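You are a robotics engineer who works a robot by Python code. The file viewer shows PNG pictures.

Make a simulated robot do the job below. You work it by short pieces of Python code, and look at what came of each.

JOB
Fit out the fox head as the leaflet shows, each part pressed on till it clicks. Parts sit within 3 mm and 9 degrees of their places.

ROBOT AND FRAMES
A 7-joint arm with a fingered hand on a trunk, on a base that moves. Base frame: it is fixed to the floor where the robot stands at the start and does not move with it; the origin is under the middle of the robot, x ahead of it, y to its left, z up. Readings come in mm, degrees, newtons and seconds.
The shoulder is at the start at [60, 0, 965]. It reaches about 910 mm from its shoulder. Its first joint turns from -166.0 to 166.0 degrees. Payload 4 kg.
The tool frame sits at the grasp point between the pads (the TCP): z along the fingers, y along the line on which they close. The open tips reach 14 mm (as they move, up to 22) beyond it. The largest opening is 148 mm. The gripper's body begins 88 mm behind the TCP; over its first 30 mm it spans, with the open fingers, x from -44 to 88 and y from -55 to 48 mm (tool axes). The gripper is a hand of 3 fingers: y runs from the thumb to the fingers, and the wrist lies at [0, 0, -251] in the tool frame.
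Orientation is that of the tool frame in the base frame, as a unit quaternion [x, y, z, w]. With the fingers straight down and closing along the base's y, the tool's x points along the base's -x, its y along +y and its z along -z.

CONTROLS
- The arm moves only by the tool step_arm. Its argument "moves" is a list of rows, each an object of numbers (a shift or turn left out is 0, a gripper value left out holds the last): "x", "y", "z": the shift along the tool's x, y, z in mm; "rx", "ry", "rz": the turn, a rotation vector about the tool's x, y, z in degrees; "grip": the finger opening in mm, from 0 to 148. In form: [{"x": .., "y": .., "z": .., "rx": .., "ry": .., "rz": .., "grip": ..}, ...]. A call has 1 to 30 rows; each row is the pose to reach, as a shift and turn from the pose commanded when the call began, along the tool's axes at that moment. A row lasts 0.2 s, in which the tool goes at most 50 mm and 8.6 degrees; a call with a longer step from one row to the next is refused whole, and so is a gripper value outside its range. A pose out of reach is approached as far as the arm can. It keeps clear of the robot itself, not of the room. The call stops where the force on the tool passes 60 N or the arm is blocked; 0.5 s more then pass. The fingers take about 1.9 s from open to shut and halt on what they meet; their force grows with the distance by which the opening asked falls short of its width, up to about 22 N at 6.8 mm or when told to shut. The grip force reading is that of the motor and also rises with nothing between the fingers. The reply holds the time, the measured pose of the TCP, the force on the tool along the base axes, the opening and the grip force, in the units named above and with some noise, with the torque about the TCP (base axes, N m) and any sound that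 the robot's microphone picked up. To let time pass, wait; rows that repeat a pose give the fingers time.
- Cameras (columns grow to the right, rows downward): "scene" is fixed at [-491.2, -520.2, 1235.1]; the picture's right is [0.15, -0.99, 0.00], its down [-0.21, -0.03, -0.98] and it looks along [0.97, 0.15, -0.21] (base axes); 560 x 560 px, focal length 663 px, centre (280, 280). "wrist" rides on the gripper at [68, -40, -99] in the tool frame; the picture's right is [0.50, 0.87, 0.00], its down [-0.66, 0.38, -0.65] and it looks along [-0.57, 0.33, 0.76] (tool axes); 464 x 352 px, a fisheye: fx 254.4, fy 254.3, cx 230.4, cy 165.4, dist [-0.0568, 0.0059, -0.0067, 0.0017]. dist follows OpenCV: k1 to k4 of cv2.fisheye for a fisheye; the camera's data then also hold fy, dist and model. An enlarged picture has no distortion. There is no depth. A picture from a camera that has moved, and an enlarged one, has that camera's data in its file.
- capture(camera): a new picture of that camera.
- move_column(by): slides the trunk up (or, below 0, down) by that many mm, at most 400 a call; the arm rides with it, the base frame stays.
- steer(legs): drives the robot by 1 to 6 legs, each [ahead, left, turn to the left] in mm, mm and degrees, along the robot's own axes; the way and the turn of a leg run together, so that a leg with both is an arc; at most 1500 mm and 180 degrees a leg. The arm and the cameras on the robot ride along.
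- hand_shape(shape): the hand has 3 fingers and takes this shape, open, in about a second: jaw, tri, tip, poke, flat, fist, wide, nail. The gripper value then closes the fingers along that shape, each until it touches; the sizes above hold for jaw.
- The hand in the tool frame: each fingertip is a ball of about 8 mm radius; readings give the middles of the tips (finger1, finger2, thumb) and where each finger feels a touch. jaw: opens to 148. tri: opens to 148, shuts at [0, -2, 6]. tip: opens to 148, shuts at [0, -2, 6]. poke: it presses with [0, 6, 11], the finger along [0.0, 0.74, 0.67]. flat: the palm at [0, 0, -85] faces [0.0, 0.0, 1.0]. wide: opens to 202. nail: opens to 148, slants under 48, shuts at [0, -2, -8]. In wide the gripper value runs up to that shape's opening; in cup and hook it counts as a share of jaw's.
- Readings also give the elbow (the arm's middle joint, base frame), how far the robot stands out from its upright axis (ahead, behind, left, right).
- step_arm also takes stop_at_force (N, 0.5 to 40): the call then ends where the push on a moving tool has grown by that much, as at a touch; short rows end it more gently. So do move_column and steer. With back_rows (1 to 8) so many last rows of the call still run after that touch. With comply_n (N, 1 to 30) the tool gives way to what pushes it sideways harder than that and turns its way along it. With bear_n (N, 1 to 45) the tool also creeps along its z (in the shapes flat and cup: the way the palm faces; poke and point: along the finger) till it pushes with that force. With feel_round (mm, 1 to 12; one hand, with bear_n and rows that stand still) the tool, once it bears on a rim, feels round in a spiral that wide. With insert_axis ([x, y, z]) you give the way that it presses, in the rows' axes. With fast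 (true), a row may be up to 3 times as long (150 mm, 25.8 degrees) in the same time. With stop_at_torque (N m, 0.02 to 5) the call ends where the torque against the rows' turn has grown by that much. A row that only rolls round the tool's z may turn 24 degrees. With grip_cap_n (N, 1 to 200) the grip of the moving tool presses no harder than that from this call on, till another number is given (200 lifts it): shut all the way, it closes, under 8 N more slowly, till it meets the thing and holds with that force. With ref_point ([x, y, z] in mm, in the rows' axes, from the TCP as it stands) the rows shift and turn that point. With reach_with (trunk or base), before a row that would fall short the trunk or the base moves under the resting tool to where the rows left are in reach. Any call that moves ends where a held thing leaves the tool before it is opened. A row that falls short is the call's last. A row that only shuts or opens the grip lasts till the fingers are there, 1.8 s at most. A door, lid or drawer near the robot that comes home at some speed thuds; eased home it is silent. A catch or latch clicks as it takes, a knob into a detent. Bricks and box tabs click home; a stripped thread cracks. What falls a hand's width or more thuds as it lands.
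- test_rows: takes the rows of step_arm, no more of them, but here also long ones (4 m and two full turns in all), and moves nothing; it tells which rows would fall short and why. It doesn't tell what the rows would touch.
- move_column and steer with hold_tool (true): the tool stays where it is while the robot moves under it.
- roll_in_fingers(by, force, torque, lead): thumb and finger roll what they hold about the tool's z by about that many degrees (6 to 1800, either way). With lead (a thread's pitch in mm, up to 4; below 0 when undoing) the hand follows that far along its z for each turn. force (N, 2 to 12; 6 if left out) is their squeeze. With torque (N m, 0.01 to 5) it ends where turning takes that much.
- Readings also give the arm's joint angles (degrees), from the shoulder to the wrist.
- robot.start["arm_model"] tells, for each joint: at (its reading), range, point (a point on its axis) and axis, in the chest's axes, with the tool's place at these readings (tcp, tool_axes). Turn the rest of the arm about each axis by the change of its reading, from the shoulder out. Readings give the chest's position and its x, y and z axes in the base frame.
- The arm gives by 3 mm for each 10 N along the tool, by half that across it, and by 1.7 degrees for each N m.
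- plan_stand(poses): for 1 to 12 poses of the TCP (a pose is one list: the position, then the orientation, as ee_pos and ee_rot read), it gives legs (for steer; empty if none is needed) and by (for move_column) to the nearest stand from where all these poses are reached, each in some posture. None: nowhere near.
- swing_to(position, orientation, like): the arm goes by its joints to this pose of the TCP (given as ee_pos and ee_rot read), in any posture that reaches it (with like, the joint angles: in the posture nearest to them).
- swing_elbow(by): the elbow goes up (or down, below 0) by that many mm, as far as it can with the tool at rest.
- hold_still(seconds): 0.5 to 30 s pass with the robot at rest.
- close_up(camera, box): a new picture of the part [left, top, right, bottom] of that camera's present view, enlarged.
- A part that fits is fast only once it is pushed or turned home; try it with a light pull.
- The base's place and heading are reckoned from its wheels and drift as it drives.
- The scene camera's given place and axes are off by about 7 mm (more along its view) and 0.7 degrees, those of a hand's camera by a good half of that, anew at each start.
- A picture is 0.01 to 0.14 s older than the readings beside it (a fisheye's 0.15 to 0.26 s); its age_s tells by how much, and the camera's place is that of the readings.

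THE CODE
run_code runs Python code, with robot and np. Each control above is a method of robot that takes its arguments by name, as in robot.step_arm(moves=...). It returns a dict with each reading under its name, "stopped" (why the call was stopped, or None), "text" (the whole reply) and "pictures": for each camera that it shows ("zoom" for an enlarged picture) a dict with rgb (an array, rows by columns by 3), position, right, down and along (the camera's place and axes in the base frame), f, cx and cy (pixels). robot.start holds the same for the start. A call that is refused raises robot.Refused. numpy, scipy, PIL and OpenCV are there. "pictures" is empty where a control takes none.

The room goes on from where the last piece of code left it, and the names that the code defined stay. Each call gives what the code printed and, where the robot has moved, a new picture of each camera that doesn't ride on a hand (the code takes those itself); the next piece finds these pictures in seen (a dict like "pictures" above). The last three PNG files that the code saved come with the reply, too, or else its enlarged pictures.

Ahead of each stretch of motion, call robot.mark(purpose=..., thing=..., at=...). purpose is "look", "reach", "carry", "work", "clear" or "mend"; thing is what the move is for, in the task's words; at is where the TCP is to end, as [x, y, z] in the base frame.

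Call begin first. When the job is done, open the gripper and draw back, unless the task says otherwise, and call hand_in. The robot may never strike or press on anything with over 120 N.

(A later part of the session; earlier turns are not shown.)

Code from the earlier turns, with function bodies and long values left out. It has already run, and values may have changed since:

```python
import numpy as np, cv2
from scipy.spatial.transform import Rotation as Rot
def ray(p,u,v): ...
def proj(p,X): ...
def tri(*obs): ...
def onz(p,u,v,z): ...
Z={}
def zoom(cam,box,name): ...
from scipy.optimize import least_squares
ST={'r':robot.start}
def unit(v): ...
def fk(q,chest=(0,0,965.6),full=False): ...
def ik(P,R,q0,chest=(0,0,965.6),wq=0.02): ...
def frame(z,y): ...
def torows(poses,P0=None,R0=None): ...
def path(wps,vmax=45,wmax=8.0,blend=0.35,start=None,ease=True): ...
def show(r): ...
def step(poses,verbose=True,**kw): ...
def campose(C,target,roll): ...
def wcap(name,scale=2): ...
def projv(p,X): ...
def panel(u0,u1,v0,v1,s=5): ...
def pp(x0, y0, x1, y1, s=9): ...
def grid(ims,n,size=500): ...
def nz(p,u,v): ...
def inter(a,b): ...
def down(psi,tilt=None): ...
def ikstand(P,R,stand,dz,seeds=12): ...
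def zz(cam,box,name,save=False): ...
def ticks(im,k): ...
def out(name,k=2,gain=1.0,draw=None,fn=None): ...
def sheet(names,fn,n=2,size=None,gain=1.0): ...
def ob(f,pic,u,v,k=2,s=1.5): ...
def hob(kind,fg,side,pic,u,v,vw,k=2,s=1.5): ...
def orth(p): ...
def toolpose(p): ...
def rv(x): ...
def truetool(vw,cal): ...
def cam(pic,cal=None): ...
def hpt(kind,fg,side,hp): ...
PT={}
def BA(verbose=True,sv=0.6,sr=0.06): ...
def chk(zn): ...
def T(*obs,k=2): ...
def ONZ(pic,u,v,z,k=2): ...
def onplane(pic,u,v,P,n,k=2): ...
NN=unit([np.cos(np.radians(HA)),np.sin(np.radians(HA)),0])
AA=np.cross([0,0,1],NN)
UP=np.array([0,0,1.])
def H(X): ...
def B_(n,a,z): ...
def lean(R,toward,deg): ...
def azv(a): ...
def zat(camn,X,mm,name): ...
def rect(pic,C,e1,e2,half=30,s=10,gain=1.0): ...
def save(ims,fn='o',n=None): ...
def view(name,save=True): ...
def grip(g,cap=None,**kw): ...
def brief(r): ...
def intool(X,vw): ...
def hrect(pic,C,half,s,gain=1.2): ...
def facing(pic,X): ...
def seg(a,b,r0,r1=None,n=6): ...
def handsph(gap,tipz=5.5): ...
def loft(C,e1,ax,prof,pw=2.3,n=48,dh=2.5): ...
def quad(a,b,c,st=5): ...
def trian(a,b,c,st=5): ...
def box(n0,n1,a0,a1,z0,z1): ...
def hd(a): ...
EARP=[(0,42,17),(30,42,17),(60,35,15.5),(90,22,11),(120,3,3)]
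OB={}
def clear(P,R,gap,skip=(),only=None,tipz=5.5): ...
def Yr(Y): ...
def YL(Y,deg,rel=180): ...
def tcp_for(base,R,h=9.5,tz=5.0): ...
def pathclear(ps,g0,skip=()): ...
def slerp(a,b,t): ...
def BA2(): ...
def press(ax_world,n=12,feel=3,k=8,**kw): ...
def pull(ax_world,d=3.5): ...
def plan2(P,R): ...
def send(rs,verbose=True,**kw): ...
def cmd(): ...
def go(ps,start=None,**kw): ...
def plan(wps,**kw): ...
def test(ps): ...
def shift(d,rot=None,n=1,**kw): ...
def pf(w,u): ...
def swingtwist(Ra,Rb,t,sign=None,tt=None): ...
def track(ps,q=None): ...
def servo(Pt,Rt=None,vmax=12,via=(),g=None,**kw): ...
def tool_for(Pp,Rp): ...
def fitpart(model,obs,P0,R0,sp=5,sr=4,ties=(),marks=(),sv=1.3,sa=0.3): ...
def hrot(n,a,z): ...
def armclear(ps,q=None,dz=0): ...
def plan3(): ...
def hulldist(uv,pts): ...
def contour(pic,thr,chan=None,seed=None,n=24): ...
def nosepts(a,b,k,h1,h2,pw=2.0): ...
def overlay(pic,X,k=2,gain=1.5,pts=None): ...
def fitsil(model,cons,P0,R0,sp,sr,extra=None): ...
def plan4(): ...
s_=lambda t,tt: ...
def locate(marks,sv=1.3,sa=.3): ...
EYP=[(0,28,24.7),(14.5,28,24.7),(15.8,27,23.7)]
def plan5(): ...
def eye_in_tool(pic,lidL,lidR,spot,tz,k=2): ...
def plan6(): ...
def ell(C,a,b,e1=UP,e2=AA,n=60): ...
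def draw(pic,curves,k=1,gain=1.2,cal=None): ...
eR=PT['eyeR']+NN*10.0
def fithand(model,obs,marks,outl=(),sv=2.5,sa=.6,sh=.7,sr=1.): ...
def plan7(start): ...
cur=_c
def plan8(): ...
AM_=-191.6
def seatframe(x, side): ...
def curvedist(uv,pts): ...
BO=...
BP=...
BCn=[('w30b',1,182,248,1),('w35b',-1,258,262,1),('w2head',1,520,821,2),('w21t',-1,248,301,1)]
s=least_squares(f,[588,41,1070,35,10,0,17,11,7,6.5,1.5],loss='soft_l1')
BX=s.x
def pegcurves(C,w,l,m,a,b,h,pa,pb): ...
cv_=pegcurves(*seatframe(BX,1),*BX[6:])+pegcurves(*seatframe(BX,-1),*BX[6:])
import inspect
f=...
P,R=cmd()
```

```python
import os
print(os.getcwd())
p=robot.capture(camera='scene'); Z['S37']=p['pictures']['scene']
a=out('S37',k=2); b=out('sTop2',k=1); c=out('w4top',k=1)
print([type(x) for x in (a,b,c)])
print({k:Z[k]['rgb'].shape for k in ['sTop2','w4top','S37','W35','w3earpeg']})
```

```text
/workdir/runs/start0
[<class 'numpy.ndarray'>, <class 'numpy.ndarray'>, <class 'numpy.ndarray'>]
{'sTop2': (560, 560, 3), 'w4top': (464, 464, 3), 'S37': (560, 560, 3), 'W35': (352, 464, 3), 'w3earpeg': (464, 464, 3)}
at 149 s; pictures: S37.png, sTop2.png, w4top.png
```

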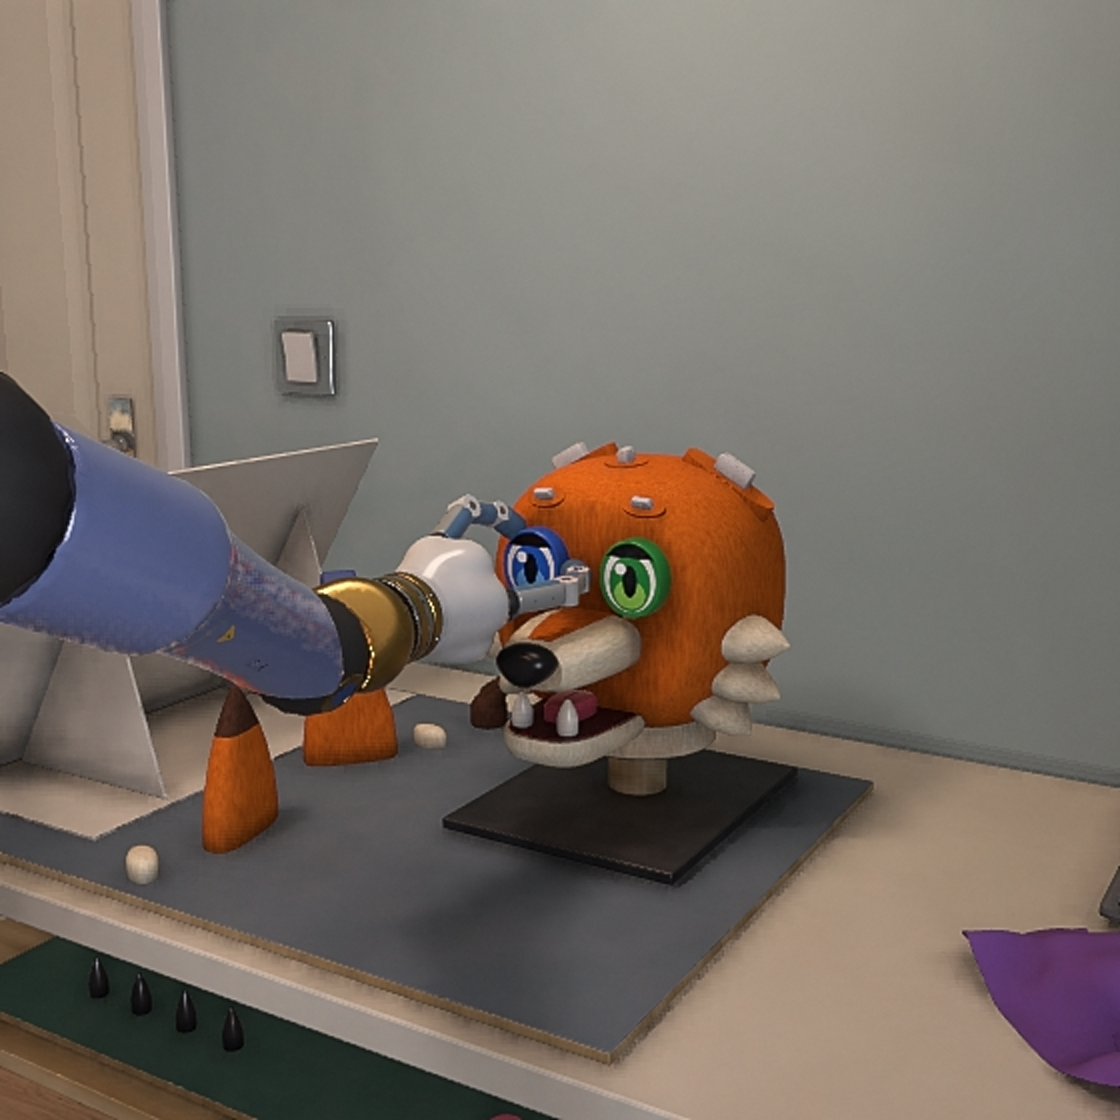

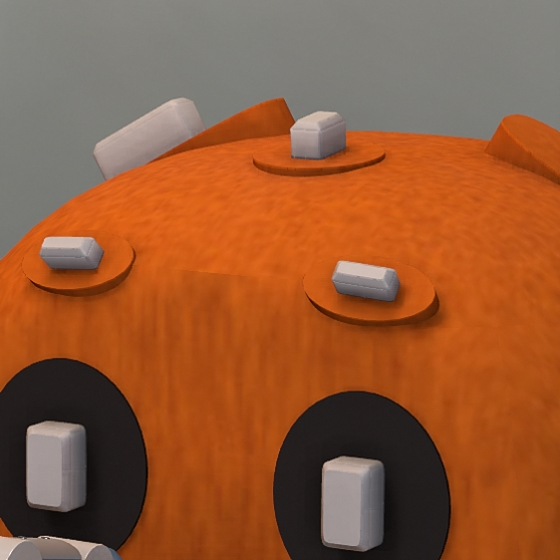

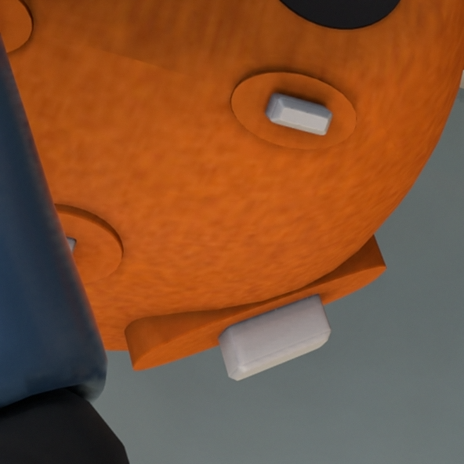

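View /workdir/runs/start0/leaf.png

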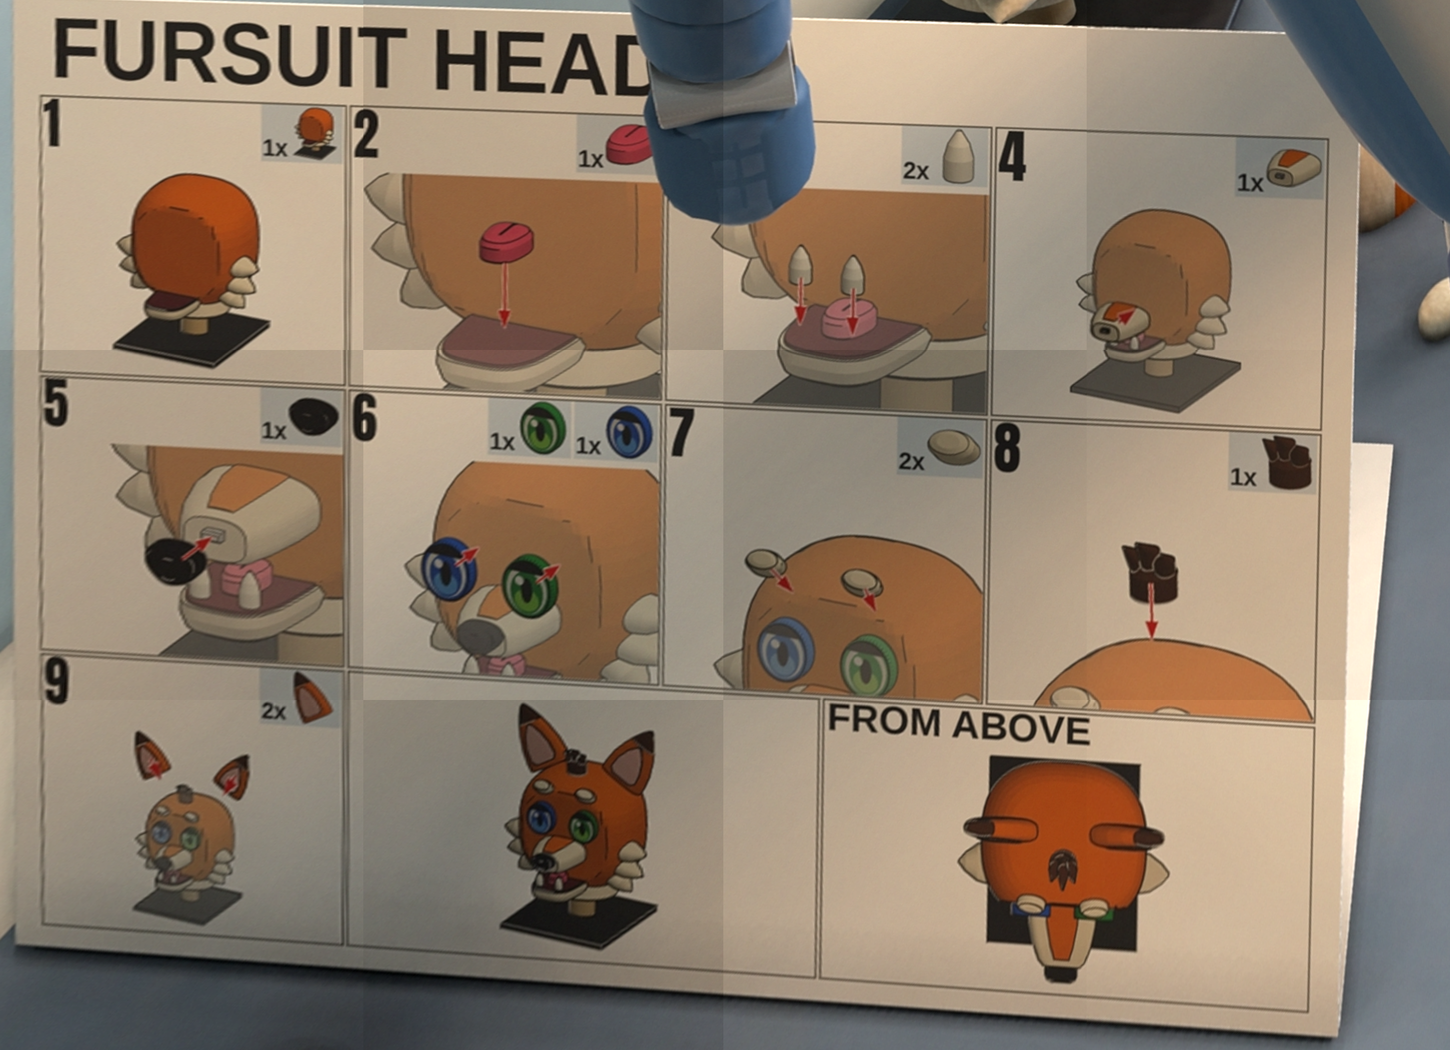

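```python
sheet(['w15brow','w3brow','w19tuft','w3tuft','w11tuft','w35b'],'sh',n=3)
zat('scene',B_(343,44,817),45,'sB1'); zat('scene',B_(700,30,830),70,'sB2')
sheet(['sB1','sB2'],'o2',n=2)
```

```text
at 149 s; pictures: sh.png, o2.png
```

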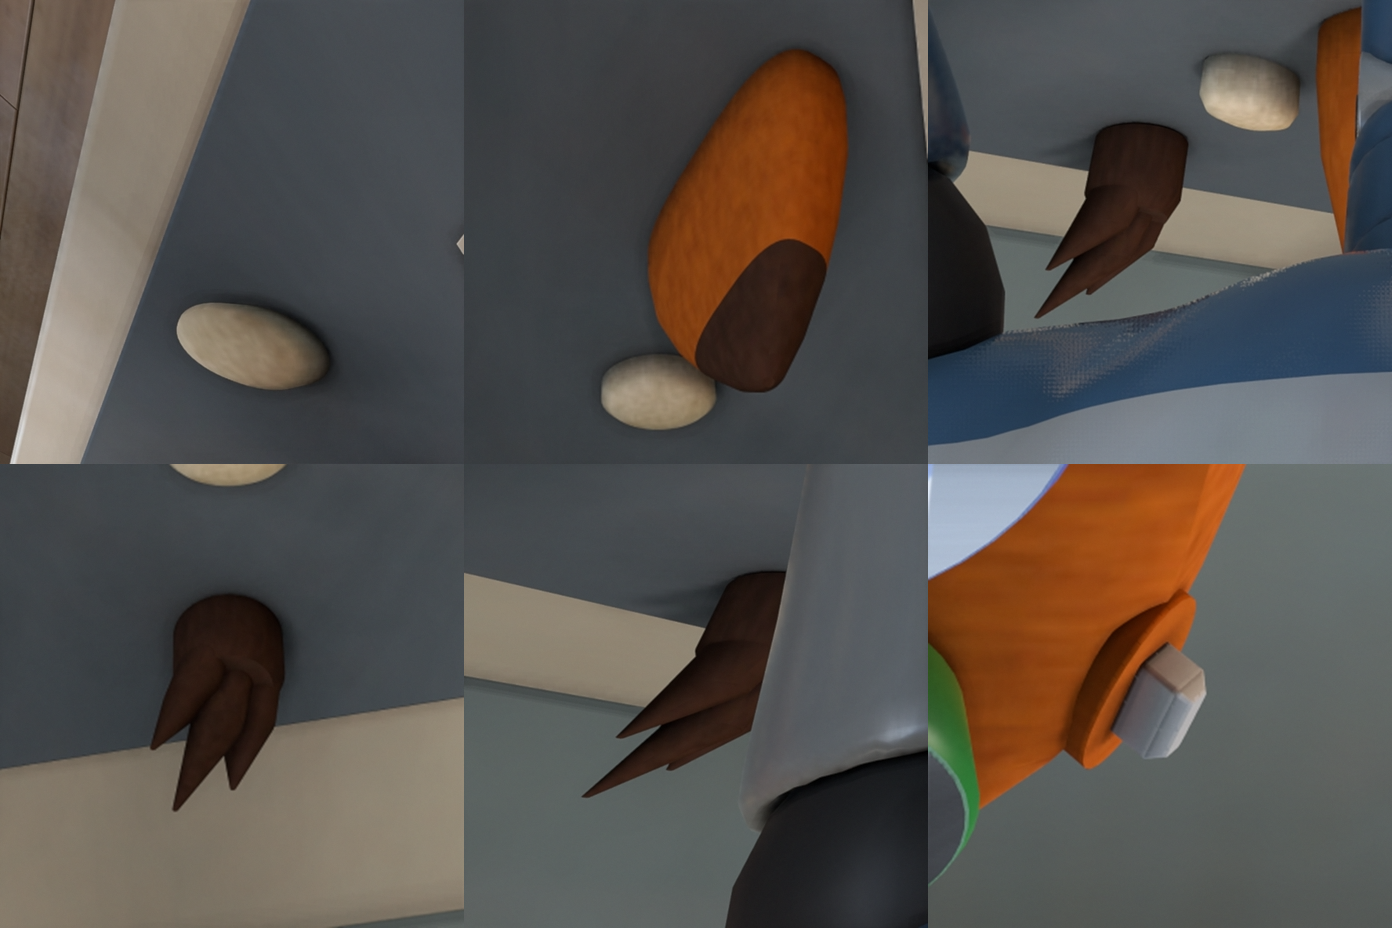

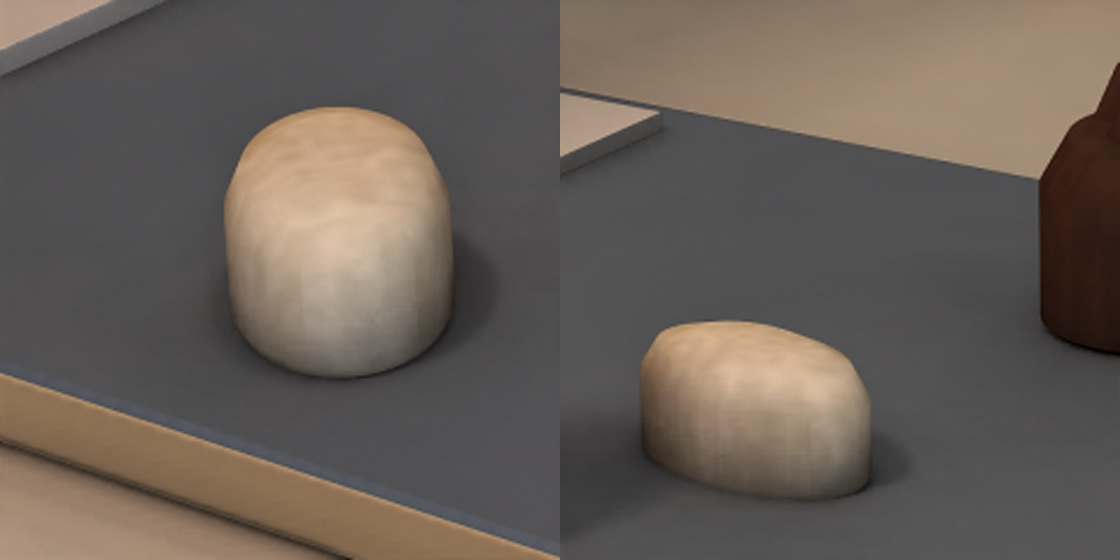

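```python
import cv2
from scipy.optimize import least_squares
from scipy.spatial import ConvexHull
from scipy.spatial.transform import Rotation as Rot
print(proj(cam('sB1'),B_(343,44,817)), proj(cam('w15brow'),np.array([B_(343,44,817)])))
def contour(pic,seed,thr=None,ch='lum',lo=None,step=4):
    im=Z[pic]['rgb'].astype(float)
    im=cv2.GaussianBlur(im,(0,0),1.0)
    if ch=='warm': f=im[...,0]-im[...,2]*0.9
    elif ch=='lum': f=im.mean(2)
    else: f=ch(im)
    m=(f>thr).astype(np.uint8)
    n,lab=cv2.connectedComponents(m)
    l=lab[seed[1],seed[0]]
    mm=(lab==l).astype(np.uint8)
    cs,_=cv2.findContours(mm,cv2.RETR_EXTERNAL,cv2.CHAIN_APPROX_NONE)
    c=max(cs,key=len)[:,0,:].astype(float)
    return c[::step]
def showc(items,fn='o'):
    ims=[]
    for pic,cs in items:
        im=np.clip(Z[pic]['rgb'].astype(float)*1.3,0,255).astype(np.uint8).copy()
        for j,c in enumerate(cs):
            col=[(0,255,0),(255,0,255),(0,255,255),(255,255,0)][j%4]
            for u,v in c:
                if np.isfinite(u) and abs(u)<5000 and abs(v)<5000: cv2.circle(im,(int(round(u)),int(round(v))),1,col,-1)
        ims.append(cv2.resize(im,(560,int(560*im.shape[0]/im.shape[1]))))
    save(ims,fn)
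for p_,s in [('sB1',(340,240)),('w15brow',(250,345)),('sB2',(190,410)),('w19tuft',(322,92)),('w3brow',(190,392))]:
    im=Z[p_]['rgb']; print(p_,im[s[1],s[0]],im[s[1]+60 if s[1]+60<460 else s[1]-60,max(0,s[0]-125)])
```

```text
[283.4 286.3] [[181.4]
 [326.1]]
sB1 [217 190 166] [64 61 61]
w15brow [139 122  99] [73 79 81]
sB2 [167 144 121] [84 83 84]
w19tuft [163 150 130] [45 28 23]
w3brow [159 141 117] [62 64 66]
at 149 s; pictures: none, as the robot has not moved
```

```python
warm=lambda im: (im[...,0]-im[...,2])
cB={}
cB['sB1']=contour('sB1',(340,240),thr=75,ch='lum')
cB['w15brow']=contour('w15brow',(250,345),thr=6,ch=warm)
cB['sB2']=contour('sB2',(190,410),thr=5,ch=warm)
cB['w19tuft']=contour('w19tuft',(322,92),thr=4,ch=warm)
c=contour('w3brow',(190,392),thr=6,ch=lambda im: np.minimum(im[...,0]-im[...,2],im[...,2]-50)); cB['w3brow']=c
showc([(k,[v]) for k,v in cB.items()])
```

```text
at 149 s; pictures: none, as the robot has not moved
```

```python
def savegrid(ims,fn='o',n=3,w=None):
    from PIL import Image
    h=max(i.shape[0] for i in ims); w=max(i.shape[1] for i in ims)
    n=min(n,len(ims)); m=(len(ims)+n-1)//n
    G_=np.zeros((h*m,w*n,3),np.uint8)
    for j,i in enumerate(ims): G_[(j//n)*h:(j//n)*h+i.shape[0],(j%n)*w:(j%n)*w+i.shape[1]]=i
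    Image.fromarray(G_).save(fn+'.png')
def showc(items,fn='o',n=3,sz=560,gain=1.3):
    ims=[]
    for pic,cs in items:
        im=np.clip(Z[pic]['rgb'].astype(float)*gain,0,255).astype(np.uint8)
        k=sz/im.shape[1]
        im=cv2.resize(im,(sz,int(round(im.shape[0]*k))),interpolation=cv2.INTER_CUBIC)
        for j,c in enumerate(cs):
            col=[(0,255,0),(255,0,255),(0,255,255),(255,255,0)][j%4]
            for u,v in c:
                if np.isfinite(u) and abs(u)<5000 and abs(v)<5000: cv2.circle(im,(int(round((u+.5)*k-.5)),int(round((v+.5)*k-.5))),1,col,-1)
        ims.append(im)
    savegrid(ims,fn,n)
showc([(k,[v]) for k,v in cB.items()])
```

```text
at 149 s; pictures: o.png
```

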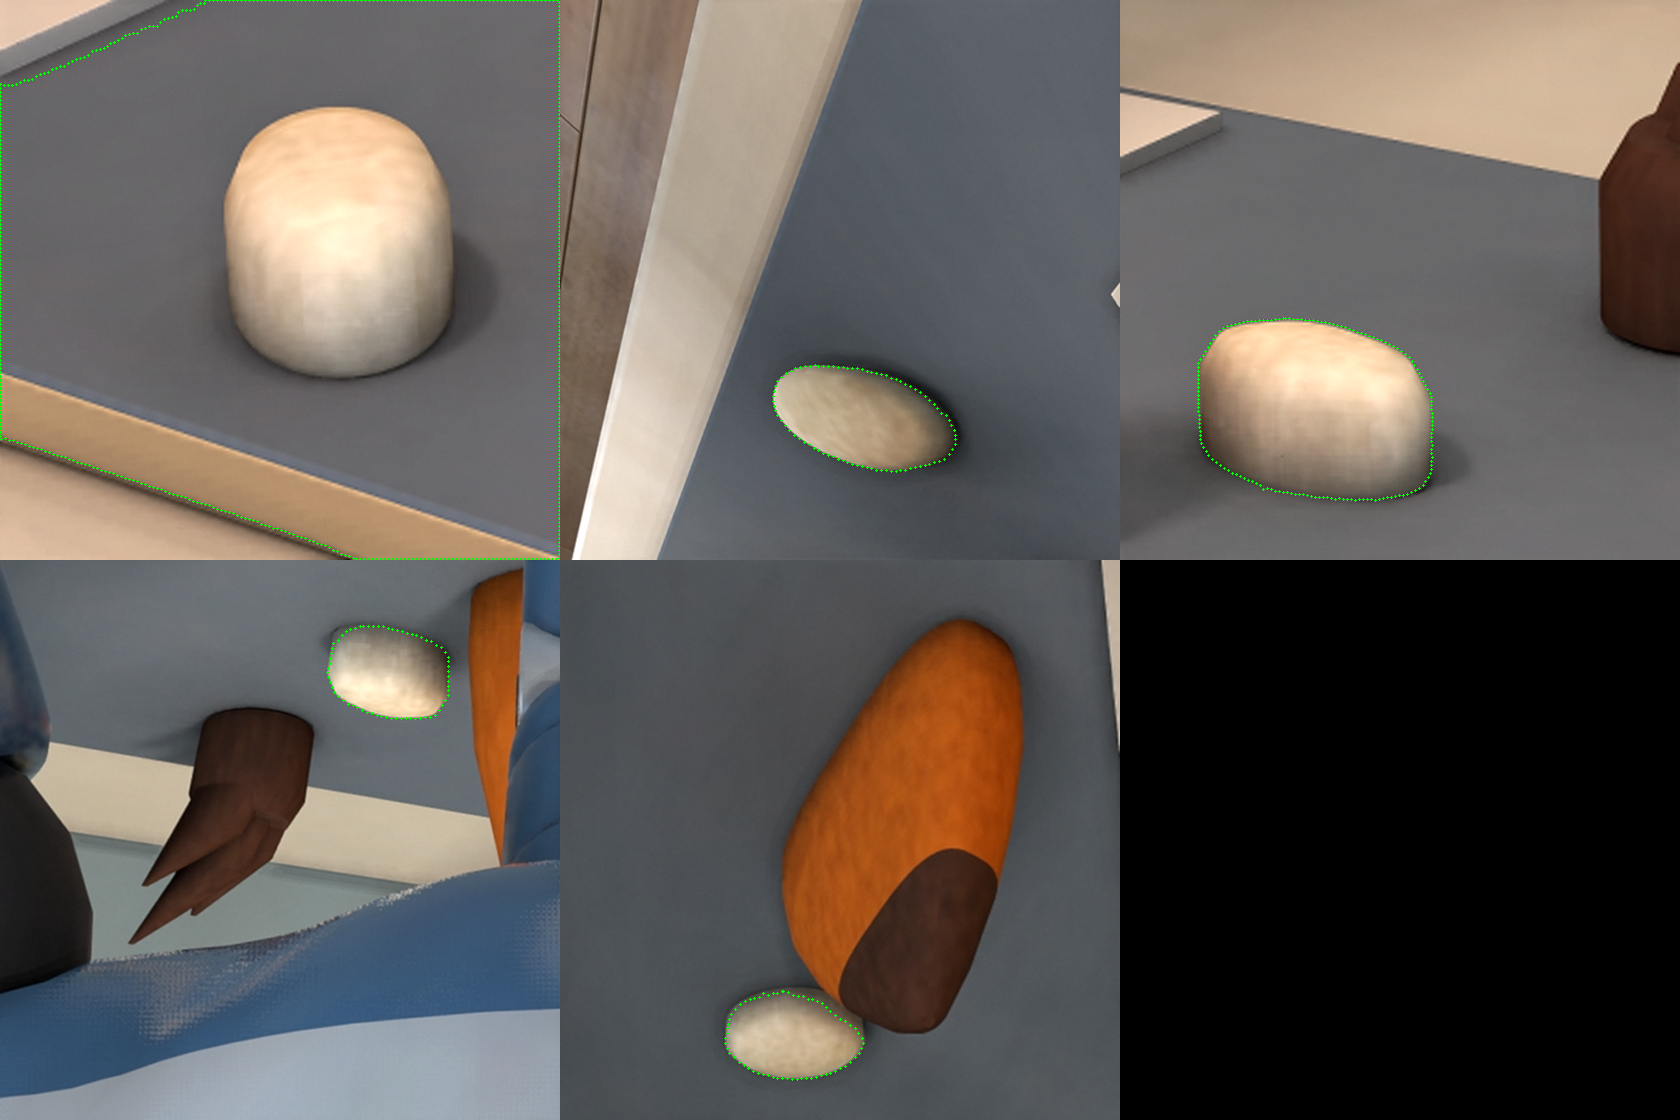

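```python
cB['sB1']=contour('sB1',(340,240),thr=7,ch=warm)
def hd_signed(uv,pts):
    # signed distance of points uv (N,2) to convex hull of pts (M,2)
    h=ConvexHull(pts); E=h.equations
    return (uv@E[:,:2].T+E[:,2]).max(1)
def hullpts(pts,step=4):
    h=ConvexHull(pts); V=pts[h.vertices]; o=[]
    for a,b in zip(V,np.roll(V,-1,0)):
        n=max(1,int(np.linalg.norm(b-a)/step))
        o+= [a+(b-a)*t/n for t in range(n)]
    return np.array(o)
def browmodel(s,n=48):
    a,b,h1,h2,k=s[:5]; t=np.linspace(0,2*np.pi,n,endpoint=False)
    ring=lambda a,b,z: np.c_[a*np.cos(t),b*np.sin(t),np.full(n,z)]
    return np.r_[ring(a,b,0),ring(a,b,h1),ring(a*k,b*k,h2)]
def place(M,C,ang):
    e1=hd(ang); e2=hd(ang+90)
    return C+M[:,:1]*e1+M[:,1:2]*e2+M[:,2:]*UP
def res(x):
    M=browmodel(x[:5]); r=[]
    for pics,p in [(['sB1','w15brow'],x[5:9]),(['sB2','w19tuft','w3brow'],x[9:13])]:
        X=place(M,B_(p[0],p[1],p[2]),p[3])
        for pic in pics:
            j=allp.index(pic); off=x[13+2*j:15+2*j]
            c=cam(pic); uv=proj(c,X).T
            sc=Z[pic]['f']/np.linalg.norm(X.mean(0)-Z[pic]['position'])
            r+=list(hd_signed(cB[pic],uv+off*sc)/sc/0.4/np.sqrt(len(cB[pic])/20))
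        r.append((p[2]-809)/1.5)
    r+=list(x[13:]/1.5)
    return np.array(r)
allp=['sB1','w15brow','sB2','w19tuft','w3brow']
x0=np.r_[17,9,12,16,.8, 343,44,809,60, 672,38,809,60,np.zeros(10)]
best=None
for a1 in (20,70,120):
  for a2 in (20,70,120):
    x0[8]=a1;x0[12]=a2
    s=least_squares(res,x0,loss='soft_l1')
    if best is None or s.cost<best.cost: best=s
x=best.x; print(best.cost,x.round(1)); BRS=x[:5].copy()
M=browmodel(x[:5]); it=[]
for pics,p in [(['sB1','w15brow'],x[5:9]),(['sB2','w19tuft','w3brow'],x[9:13])]:
    X=place(M,B_(*p[:3]),p[3])
    for pic in pics: it.append((pic,[proj(cam(pic),X).T]))
showc(it)
```

```text
77.61530898258877 [ 18.5  11.   10.5  15.2   0.8 355.   50.9 803.9  53.4 686.5  33.8 808.8
  80.2   0.8  -5.3  -0.8  -1.   -0.5  -0.1   1.    0.6  -0.3   0.3]
at 149 s; pictures: o.png
```

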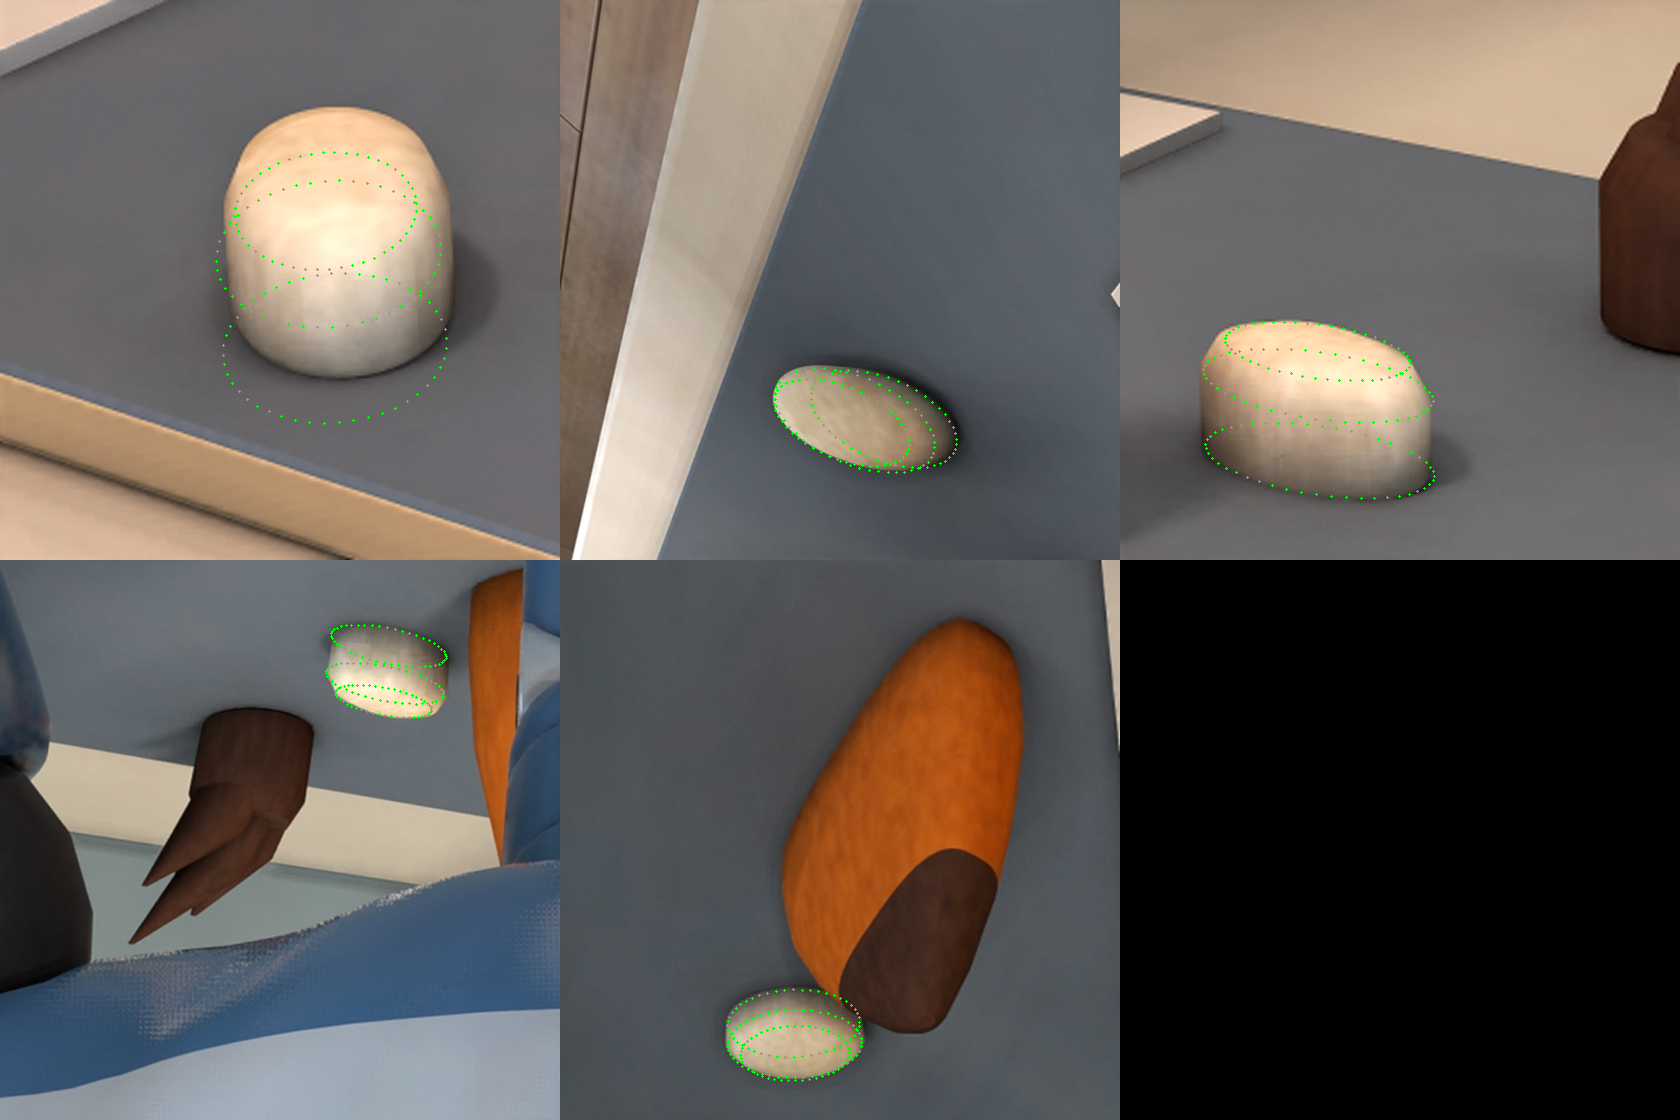

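```python
for pic in ['sB1','w15brow']:
    def r1(p):
        X=place(browmodel(BRS),B_(p[0],p[1],809),p[2]); uv=proj(cam(pic),X).T
        return hd_signed(cB[pic],uv)
    s=least_squares(r1,[350,47,55]); print(pic,s.x.round(1),np.std(s.fun).round(2))
print(Yr(0).as_matrix().round(2), NN.round(2), AA.round(2))
P,R=cmd()
Rb=Yr(-35)
wps=[(P-NN*50+UP*8,R,66),(B_(430,-90,1010),slerp(R,Rb,.45),60),(B_(348,44,880),Rb,50)]
ps=path(wps)
print(len(ps))
q=track(ps); print(q if not isinstance(q,np.ndarray) else q.round(0))
print(armclear(ps)); print(test(ps))
```

```text
sB1 [355.8  50.2  55.5] 1.09
w15brow [356.8  54.5  54.8] 0.73
[[ 0.4  0.9  0. ]
 [ 0.9 -0.4  0. ]
 [ 0.   0.  -1. ]] [ 0.9 -0.4  0. ] [ 0.4  0.9 -0. ]
14
[([-70.0, -77.0, -112.0, 133.0, -55.0, -33.0, -5.0], np.float64(0.0)), ([-63.0, -74.0, -111.0, 138.0, -56.0, -30.0, -3.0], np.float64(0.0)), ([-61.0, -64.0, -109.0, 143.0, -49.0, -28.0, -2.0], np.float64(0.0)), ([-58.0, -55.0, -105.0, 146.0, -43.0, -24.0, 1.0], np.float64(0.0)), ([-54.0, -48.0, -99.0, 147.0, -39.0, -16.0, 5.0], np.float64(2.9)), ([-49.0, -43.0, -92.0, 147.0, -35.0, -7.0, 8.0], np.float64(7.1)), ([-47.0, -37.0, -87.0, 147.0, -31.0, 1.0, 11.0], np.float64(9.9)), ([-46.0, -31.0, -83.0, 147.0, -27.0, 7.0, 14.0], np.float64(12.2)), ([-49.0, -25.0, -82.0, 147.0, -23.0, 11.0, 16.0], np.float64(14.5)), ([-56.0, -18.0, -84.0, 147.0, -19.0, 15.0, 19.0], np.float64(15.3)), ([-70.0, -13.0, -94.0, 147.0, -17.0, 18.0, 23.0], np.float64(13.8)), ([-91.0, -13.0, -109.0, 147.0, -25.0, 22.0, 37.0], np.float64(9.9)), ([-108.0, -17.0, -120.0, 147.0, -33.0, 25.0, 51.0], np.float64(3.6)), ([-114.0, -19.0, -123.0, 147.0, -36.0, 27.0, 56.0], np.float64(0.0))]
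({}, array([-114.,  -19., -123.,  147.,  -36.,   27.,   56.]), np.float64(0.0), array([ 178.6,    0.8, 1405.3]))
14 would fall short: row 5, 6, 7, 8, 9, 10, 11, 12, 13, 14 (row 5: joint 4 at its end (1 is at the shoulder); short by 10.0 mm and 4.0 degrees; another posture of the arm reaches the last pose; with reach_with the robot looks for a place from which the rows are in reach)
None
at 149 s; pictures: scene
```

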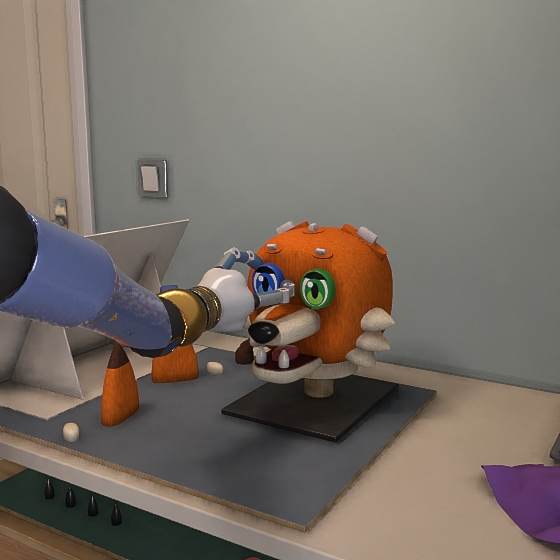

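```python
ims=[out(k,k=1) for k in ['W0','W1','W2','W3','W15','W4','W5','W19','W21']]
savegrid([np.clip(Z[k]['rgb']*1.3,0,255).astype(np.uint8) for k in ['W0','W1','W2','W3','W15','W4','W5','W19','W21']],'o',3)
out('S',k=2)
print(robot.start['arm_model'])
print(robot.start['text'][:1500])
```

```text
{'at': [-16.81, -22.58, -66.93, 72.21, -22.97, 115.16, -148.65], 'range': [[-164.0, 164.0], [-84.0, 118.0], [-147.0, 147.0], [2.0, 147.0], [-164.0, 164.0], [-115.0, 115.0], [-172.0, 172.0]], 'point': [[60.1, 0.0, -161.7], [60.1, 0.0, 0.2], [23.0, -11.2, 93.4], [-41.3, -65.7, 316.5], [-12.1, -140.9, 390.9], [91.4, -310.9, 484.5], [91.4, -310.9, 414.5]], 'axis': [[-0.0001, 0.0, -1.0], [-0.2892, 0.9573, 0.0], [-0.3675, -0.111, 0.9234], [0.6999, 0.6208, 0.3532], [0.4708, -0.7729, 0.4254], [0.854, 0.5202, -0.0001], [0.0001, -0.0002, -1.0]], 'slides': [False, False, False, False, False, False, False], 'tcp': [91.4, -310.9, 233.8], 'tool_axes': [[-1.0, 0.0001, -0.0001], [0.0001, 1.0, -0.0002], [0.0001, -0.0002, -1.0]]}
time_s: 0.0
ee_pos: [91.1, -311.3, 1199.1]
ee_rot: [0.0, 1.0, 0.0, 0.0]
ft_force: [0.1, 0.4, -0.1]
ft_torque: [0.0, 0.01, 0.01]
finger_gap: 148.0
gripper_force: 0.1
shape: jaw
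fingertips: [[71.0, 40.5, 5.7], [-71.5, 41.5, 5.9], [-0.5, -81.8, 6.4]]
joint angles: [-16.8, -22.6, -66.9, 72.2, -23.0, 115.2, -148.6]
elbow: [-41.0, -66.2, 1281.9]
trunk travel left (down, up): [-400.0, 190.0]
robot x, y, heading: [-0.4, -2.5, -0.0]
stands out: [261.0, 285.0, 320.0, 402.0]
chest position: [-0.3, -0.2, 965.6]
chest axes: [[1.0, 0.0, 0.0001], [0.0, 1.0, 0.0], [-0.0001, 0.0, 1.0]]
at 149 s; pictures: W21.png, o.png, S.png
```

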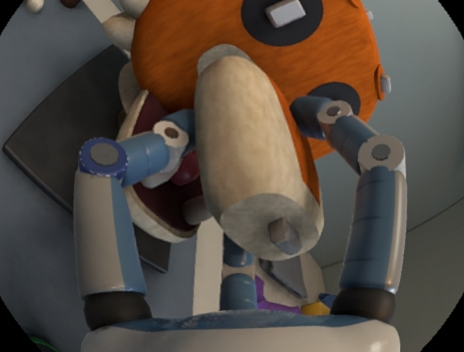

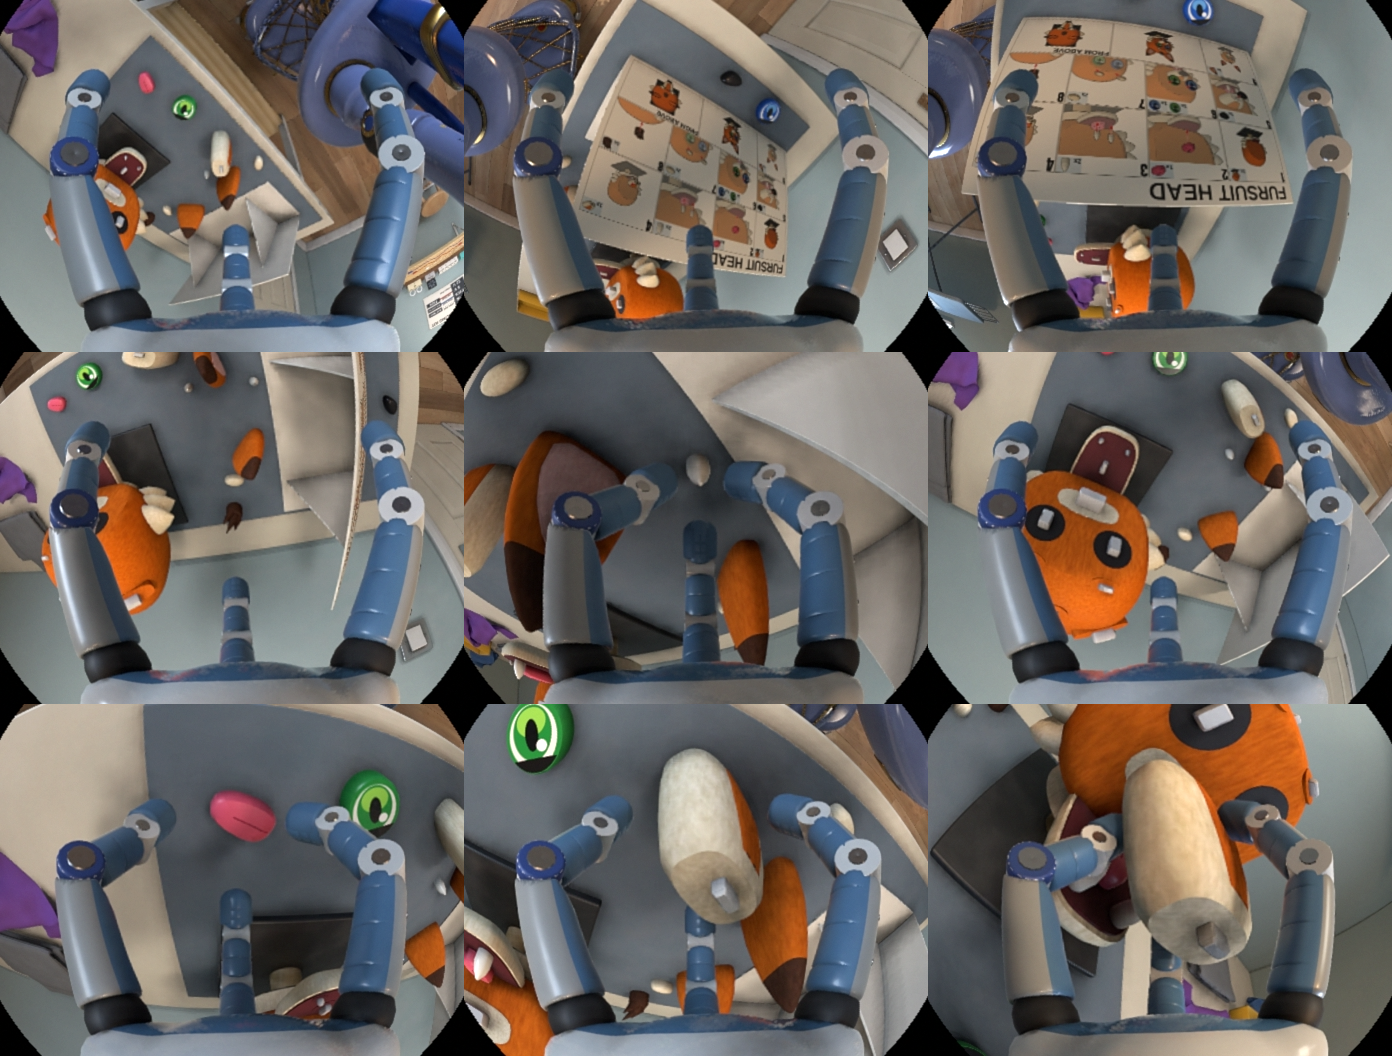

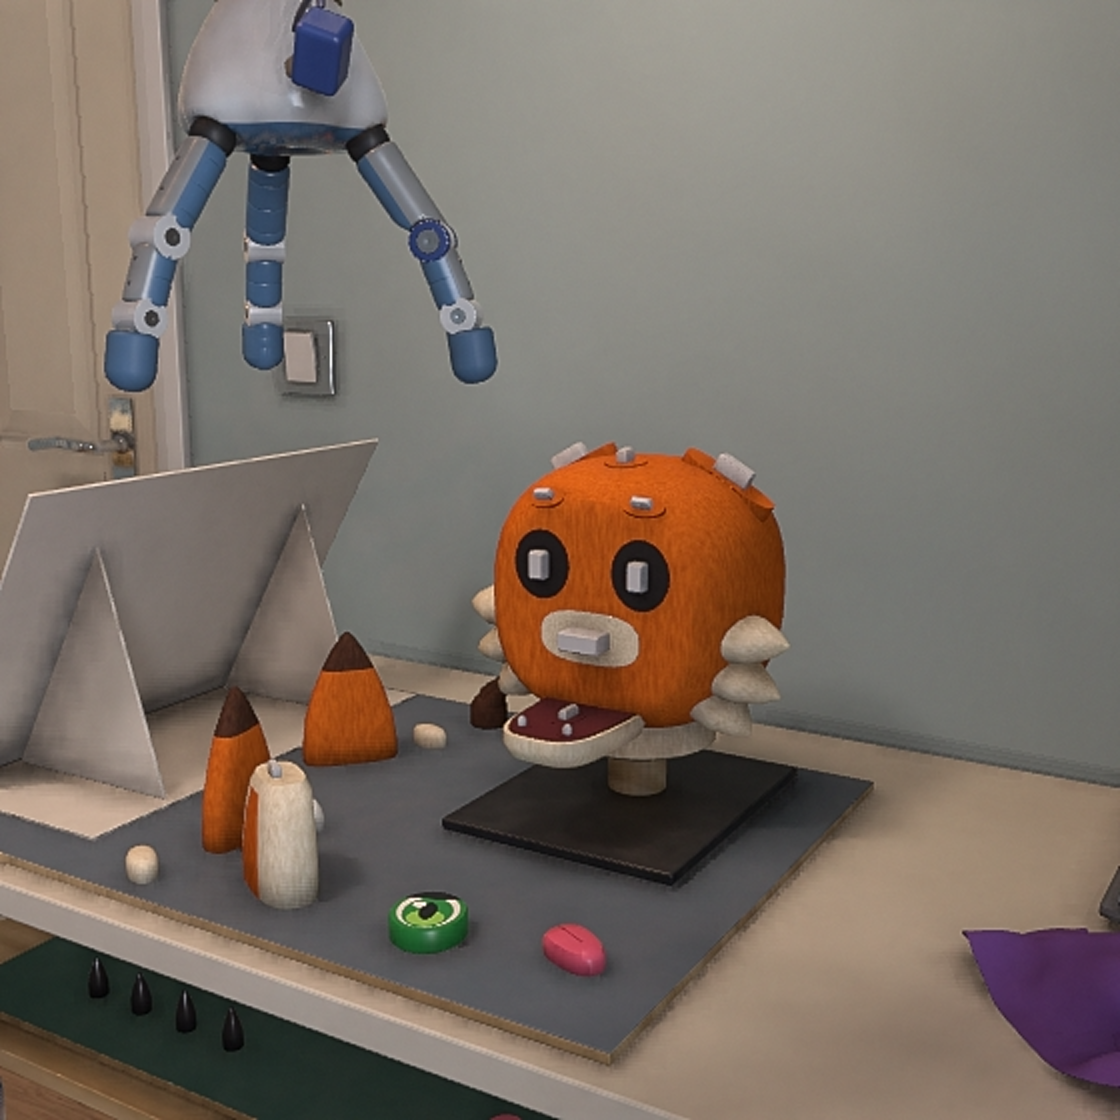

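```python
zz('scene',[268,208,328,268],'sTopL'); zz('scene',[335,212,395,272],'sTopR')
showc([(k,[]) for k in ['sTopL','sTopR','w4top','w3earpeg','w30ear','w35ear','w32eL','w32eR','w21b']],gain=1.2,sz=464)
print(H(ONZ('S',10,878,803)),H(ONZ('S',700,1117,803)),H(ONZ('S',608,1053,809)))
```

```text
[308.5 135.7 803. ] [ 307.6 -414.8  803. ] [ 326.2 -350.1  809. ]
at 149 s; pictures: o.png
```

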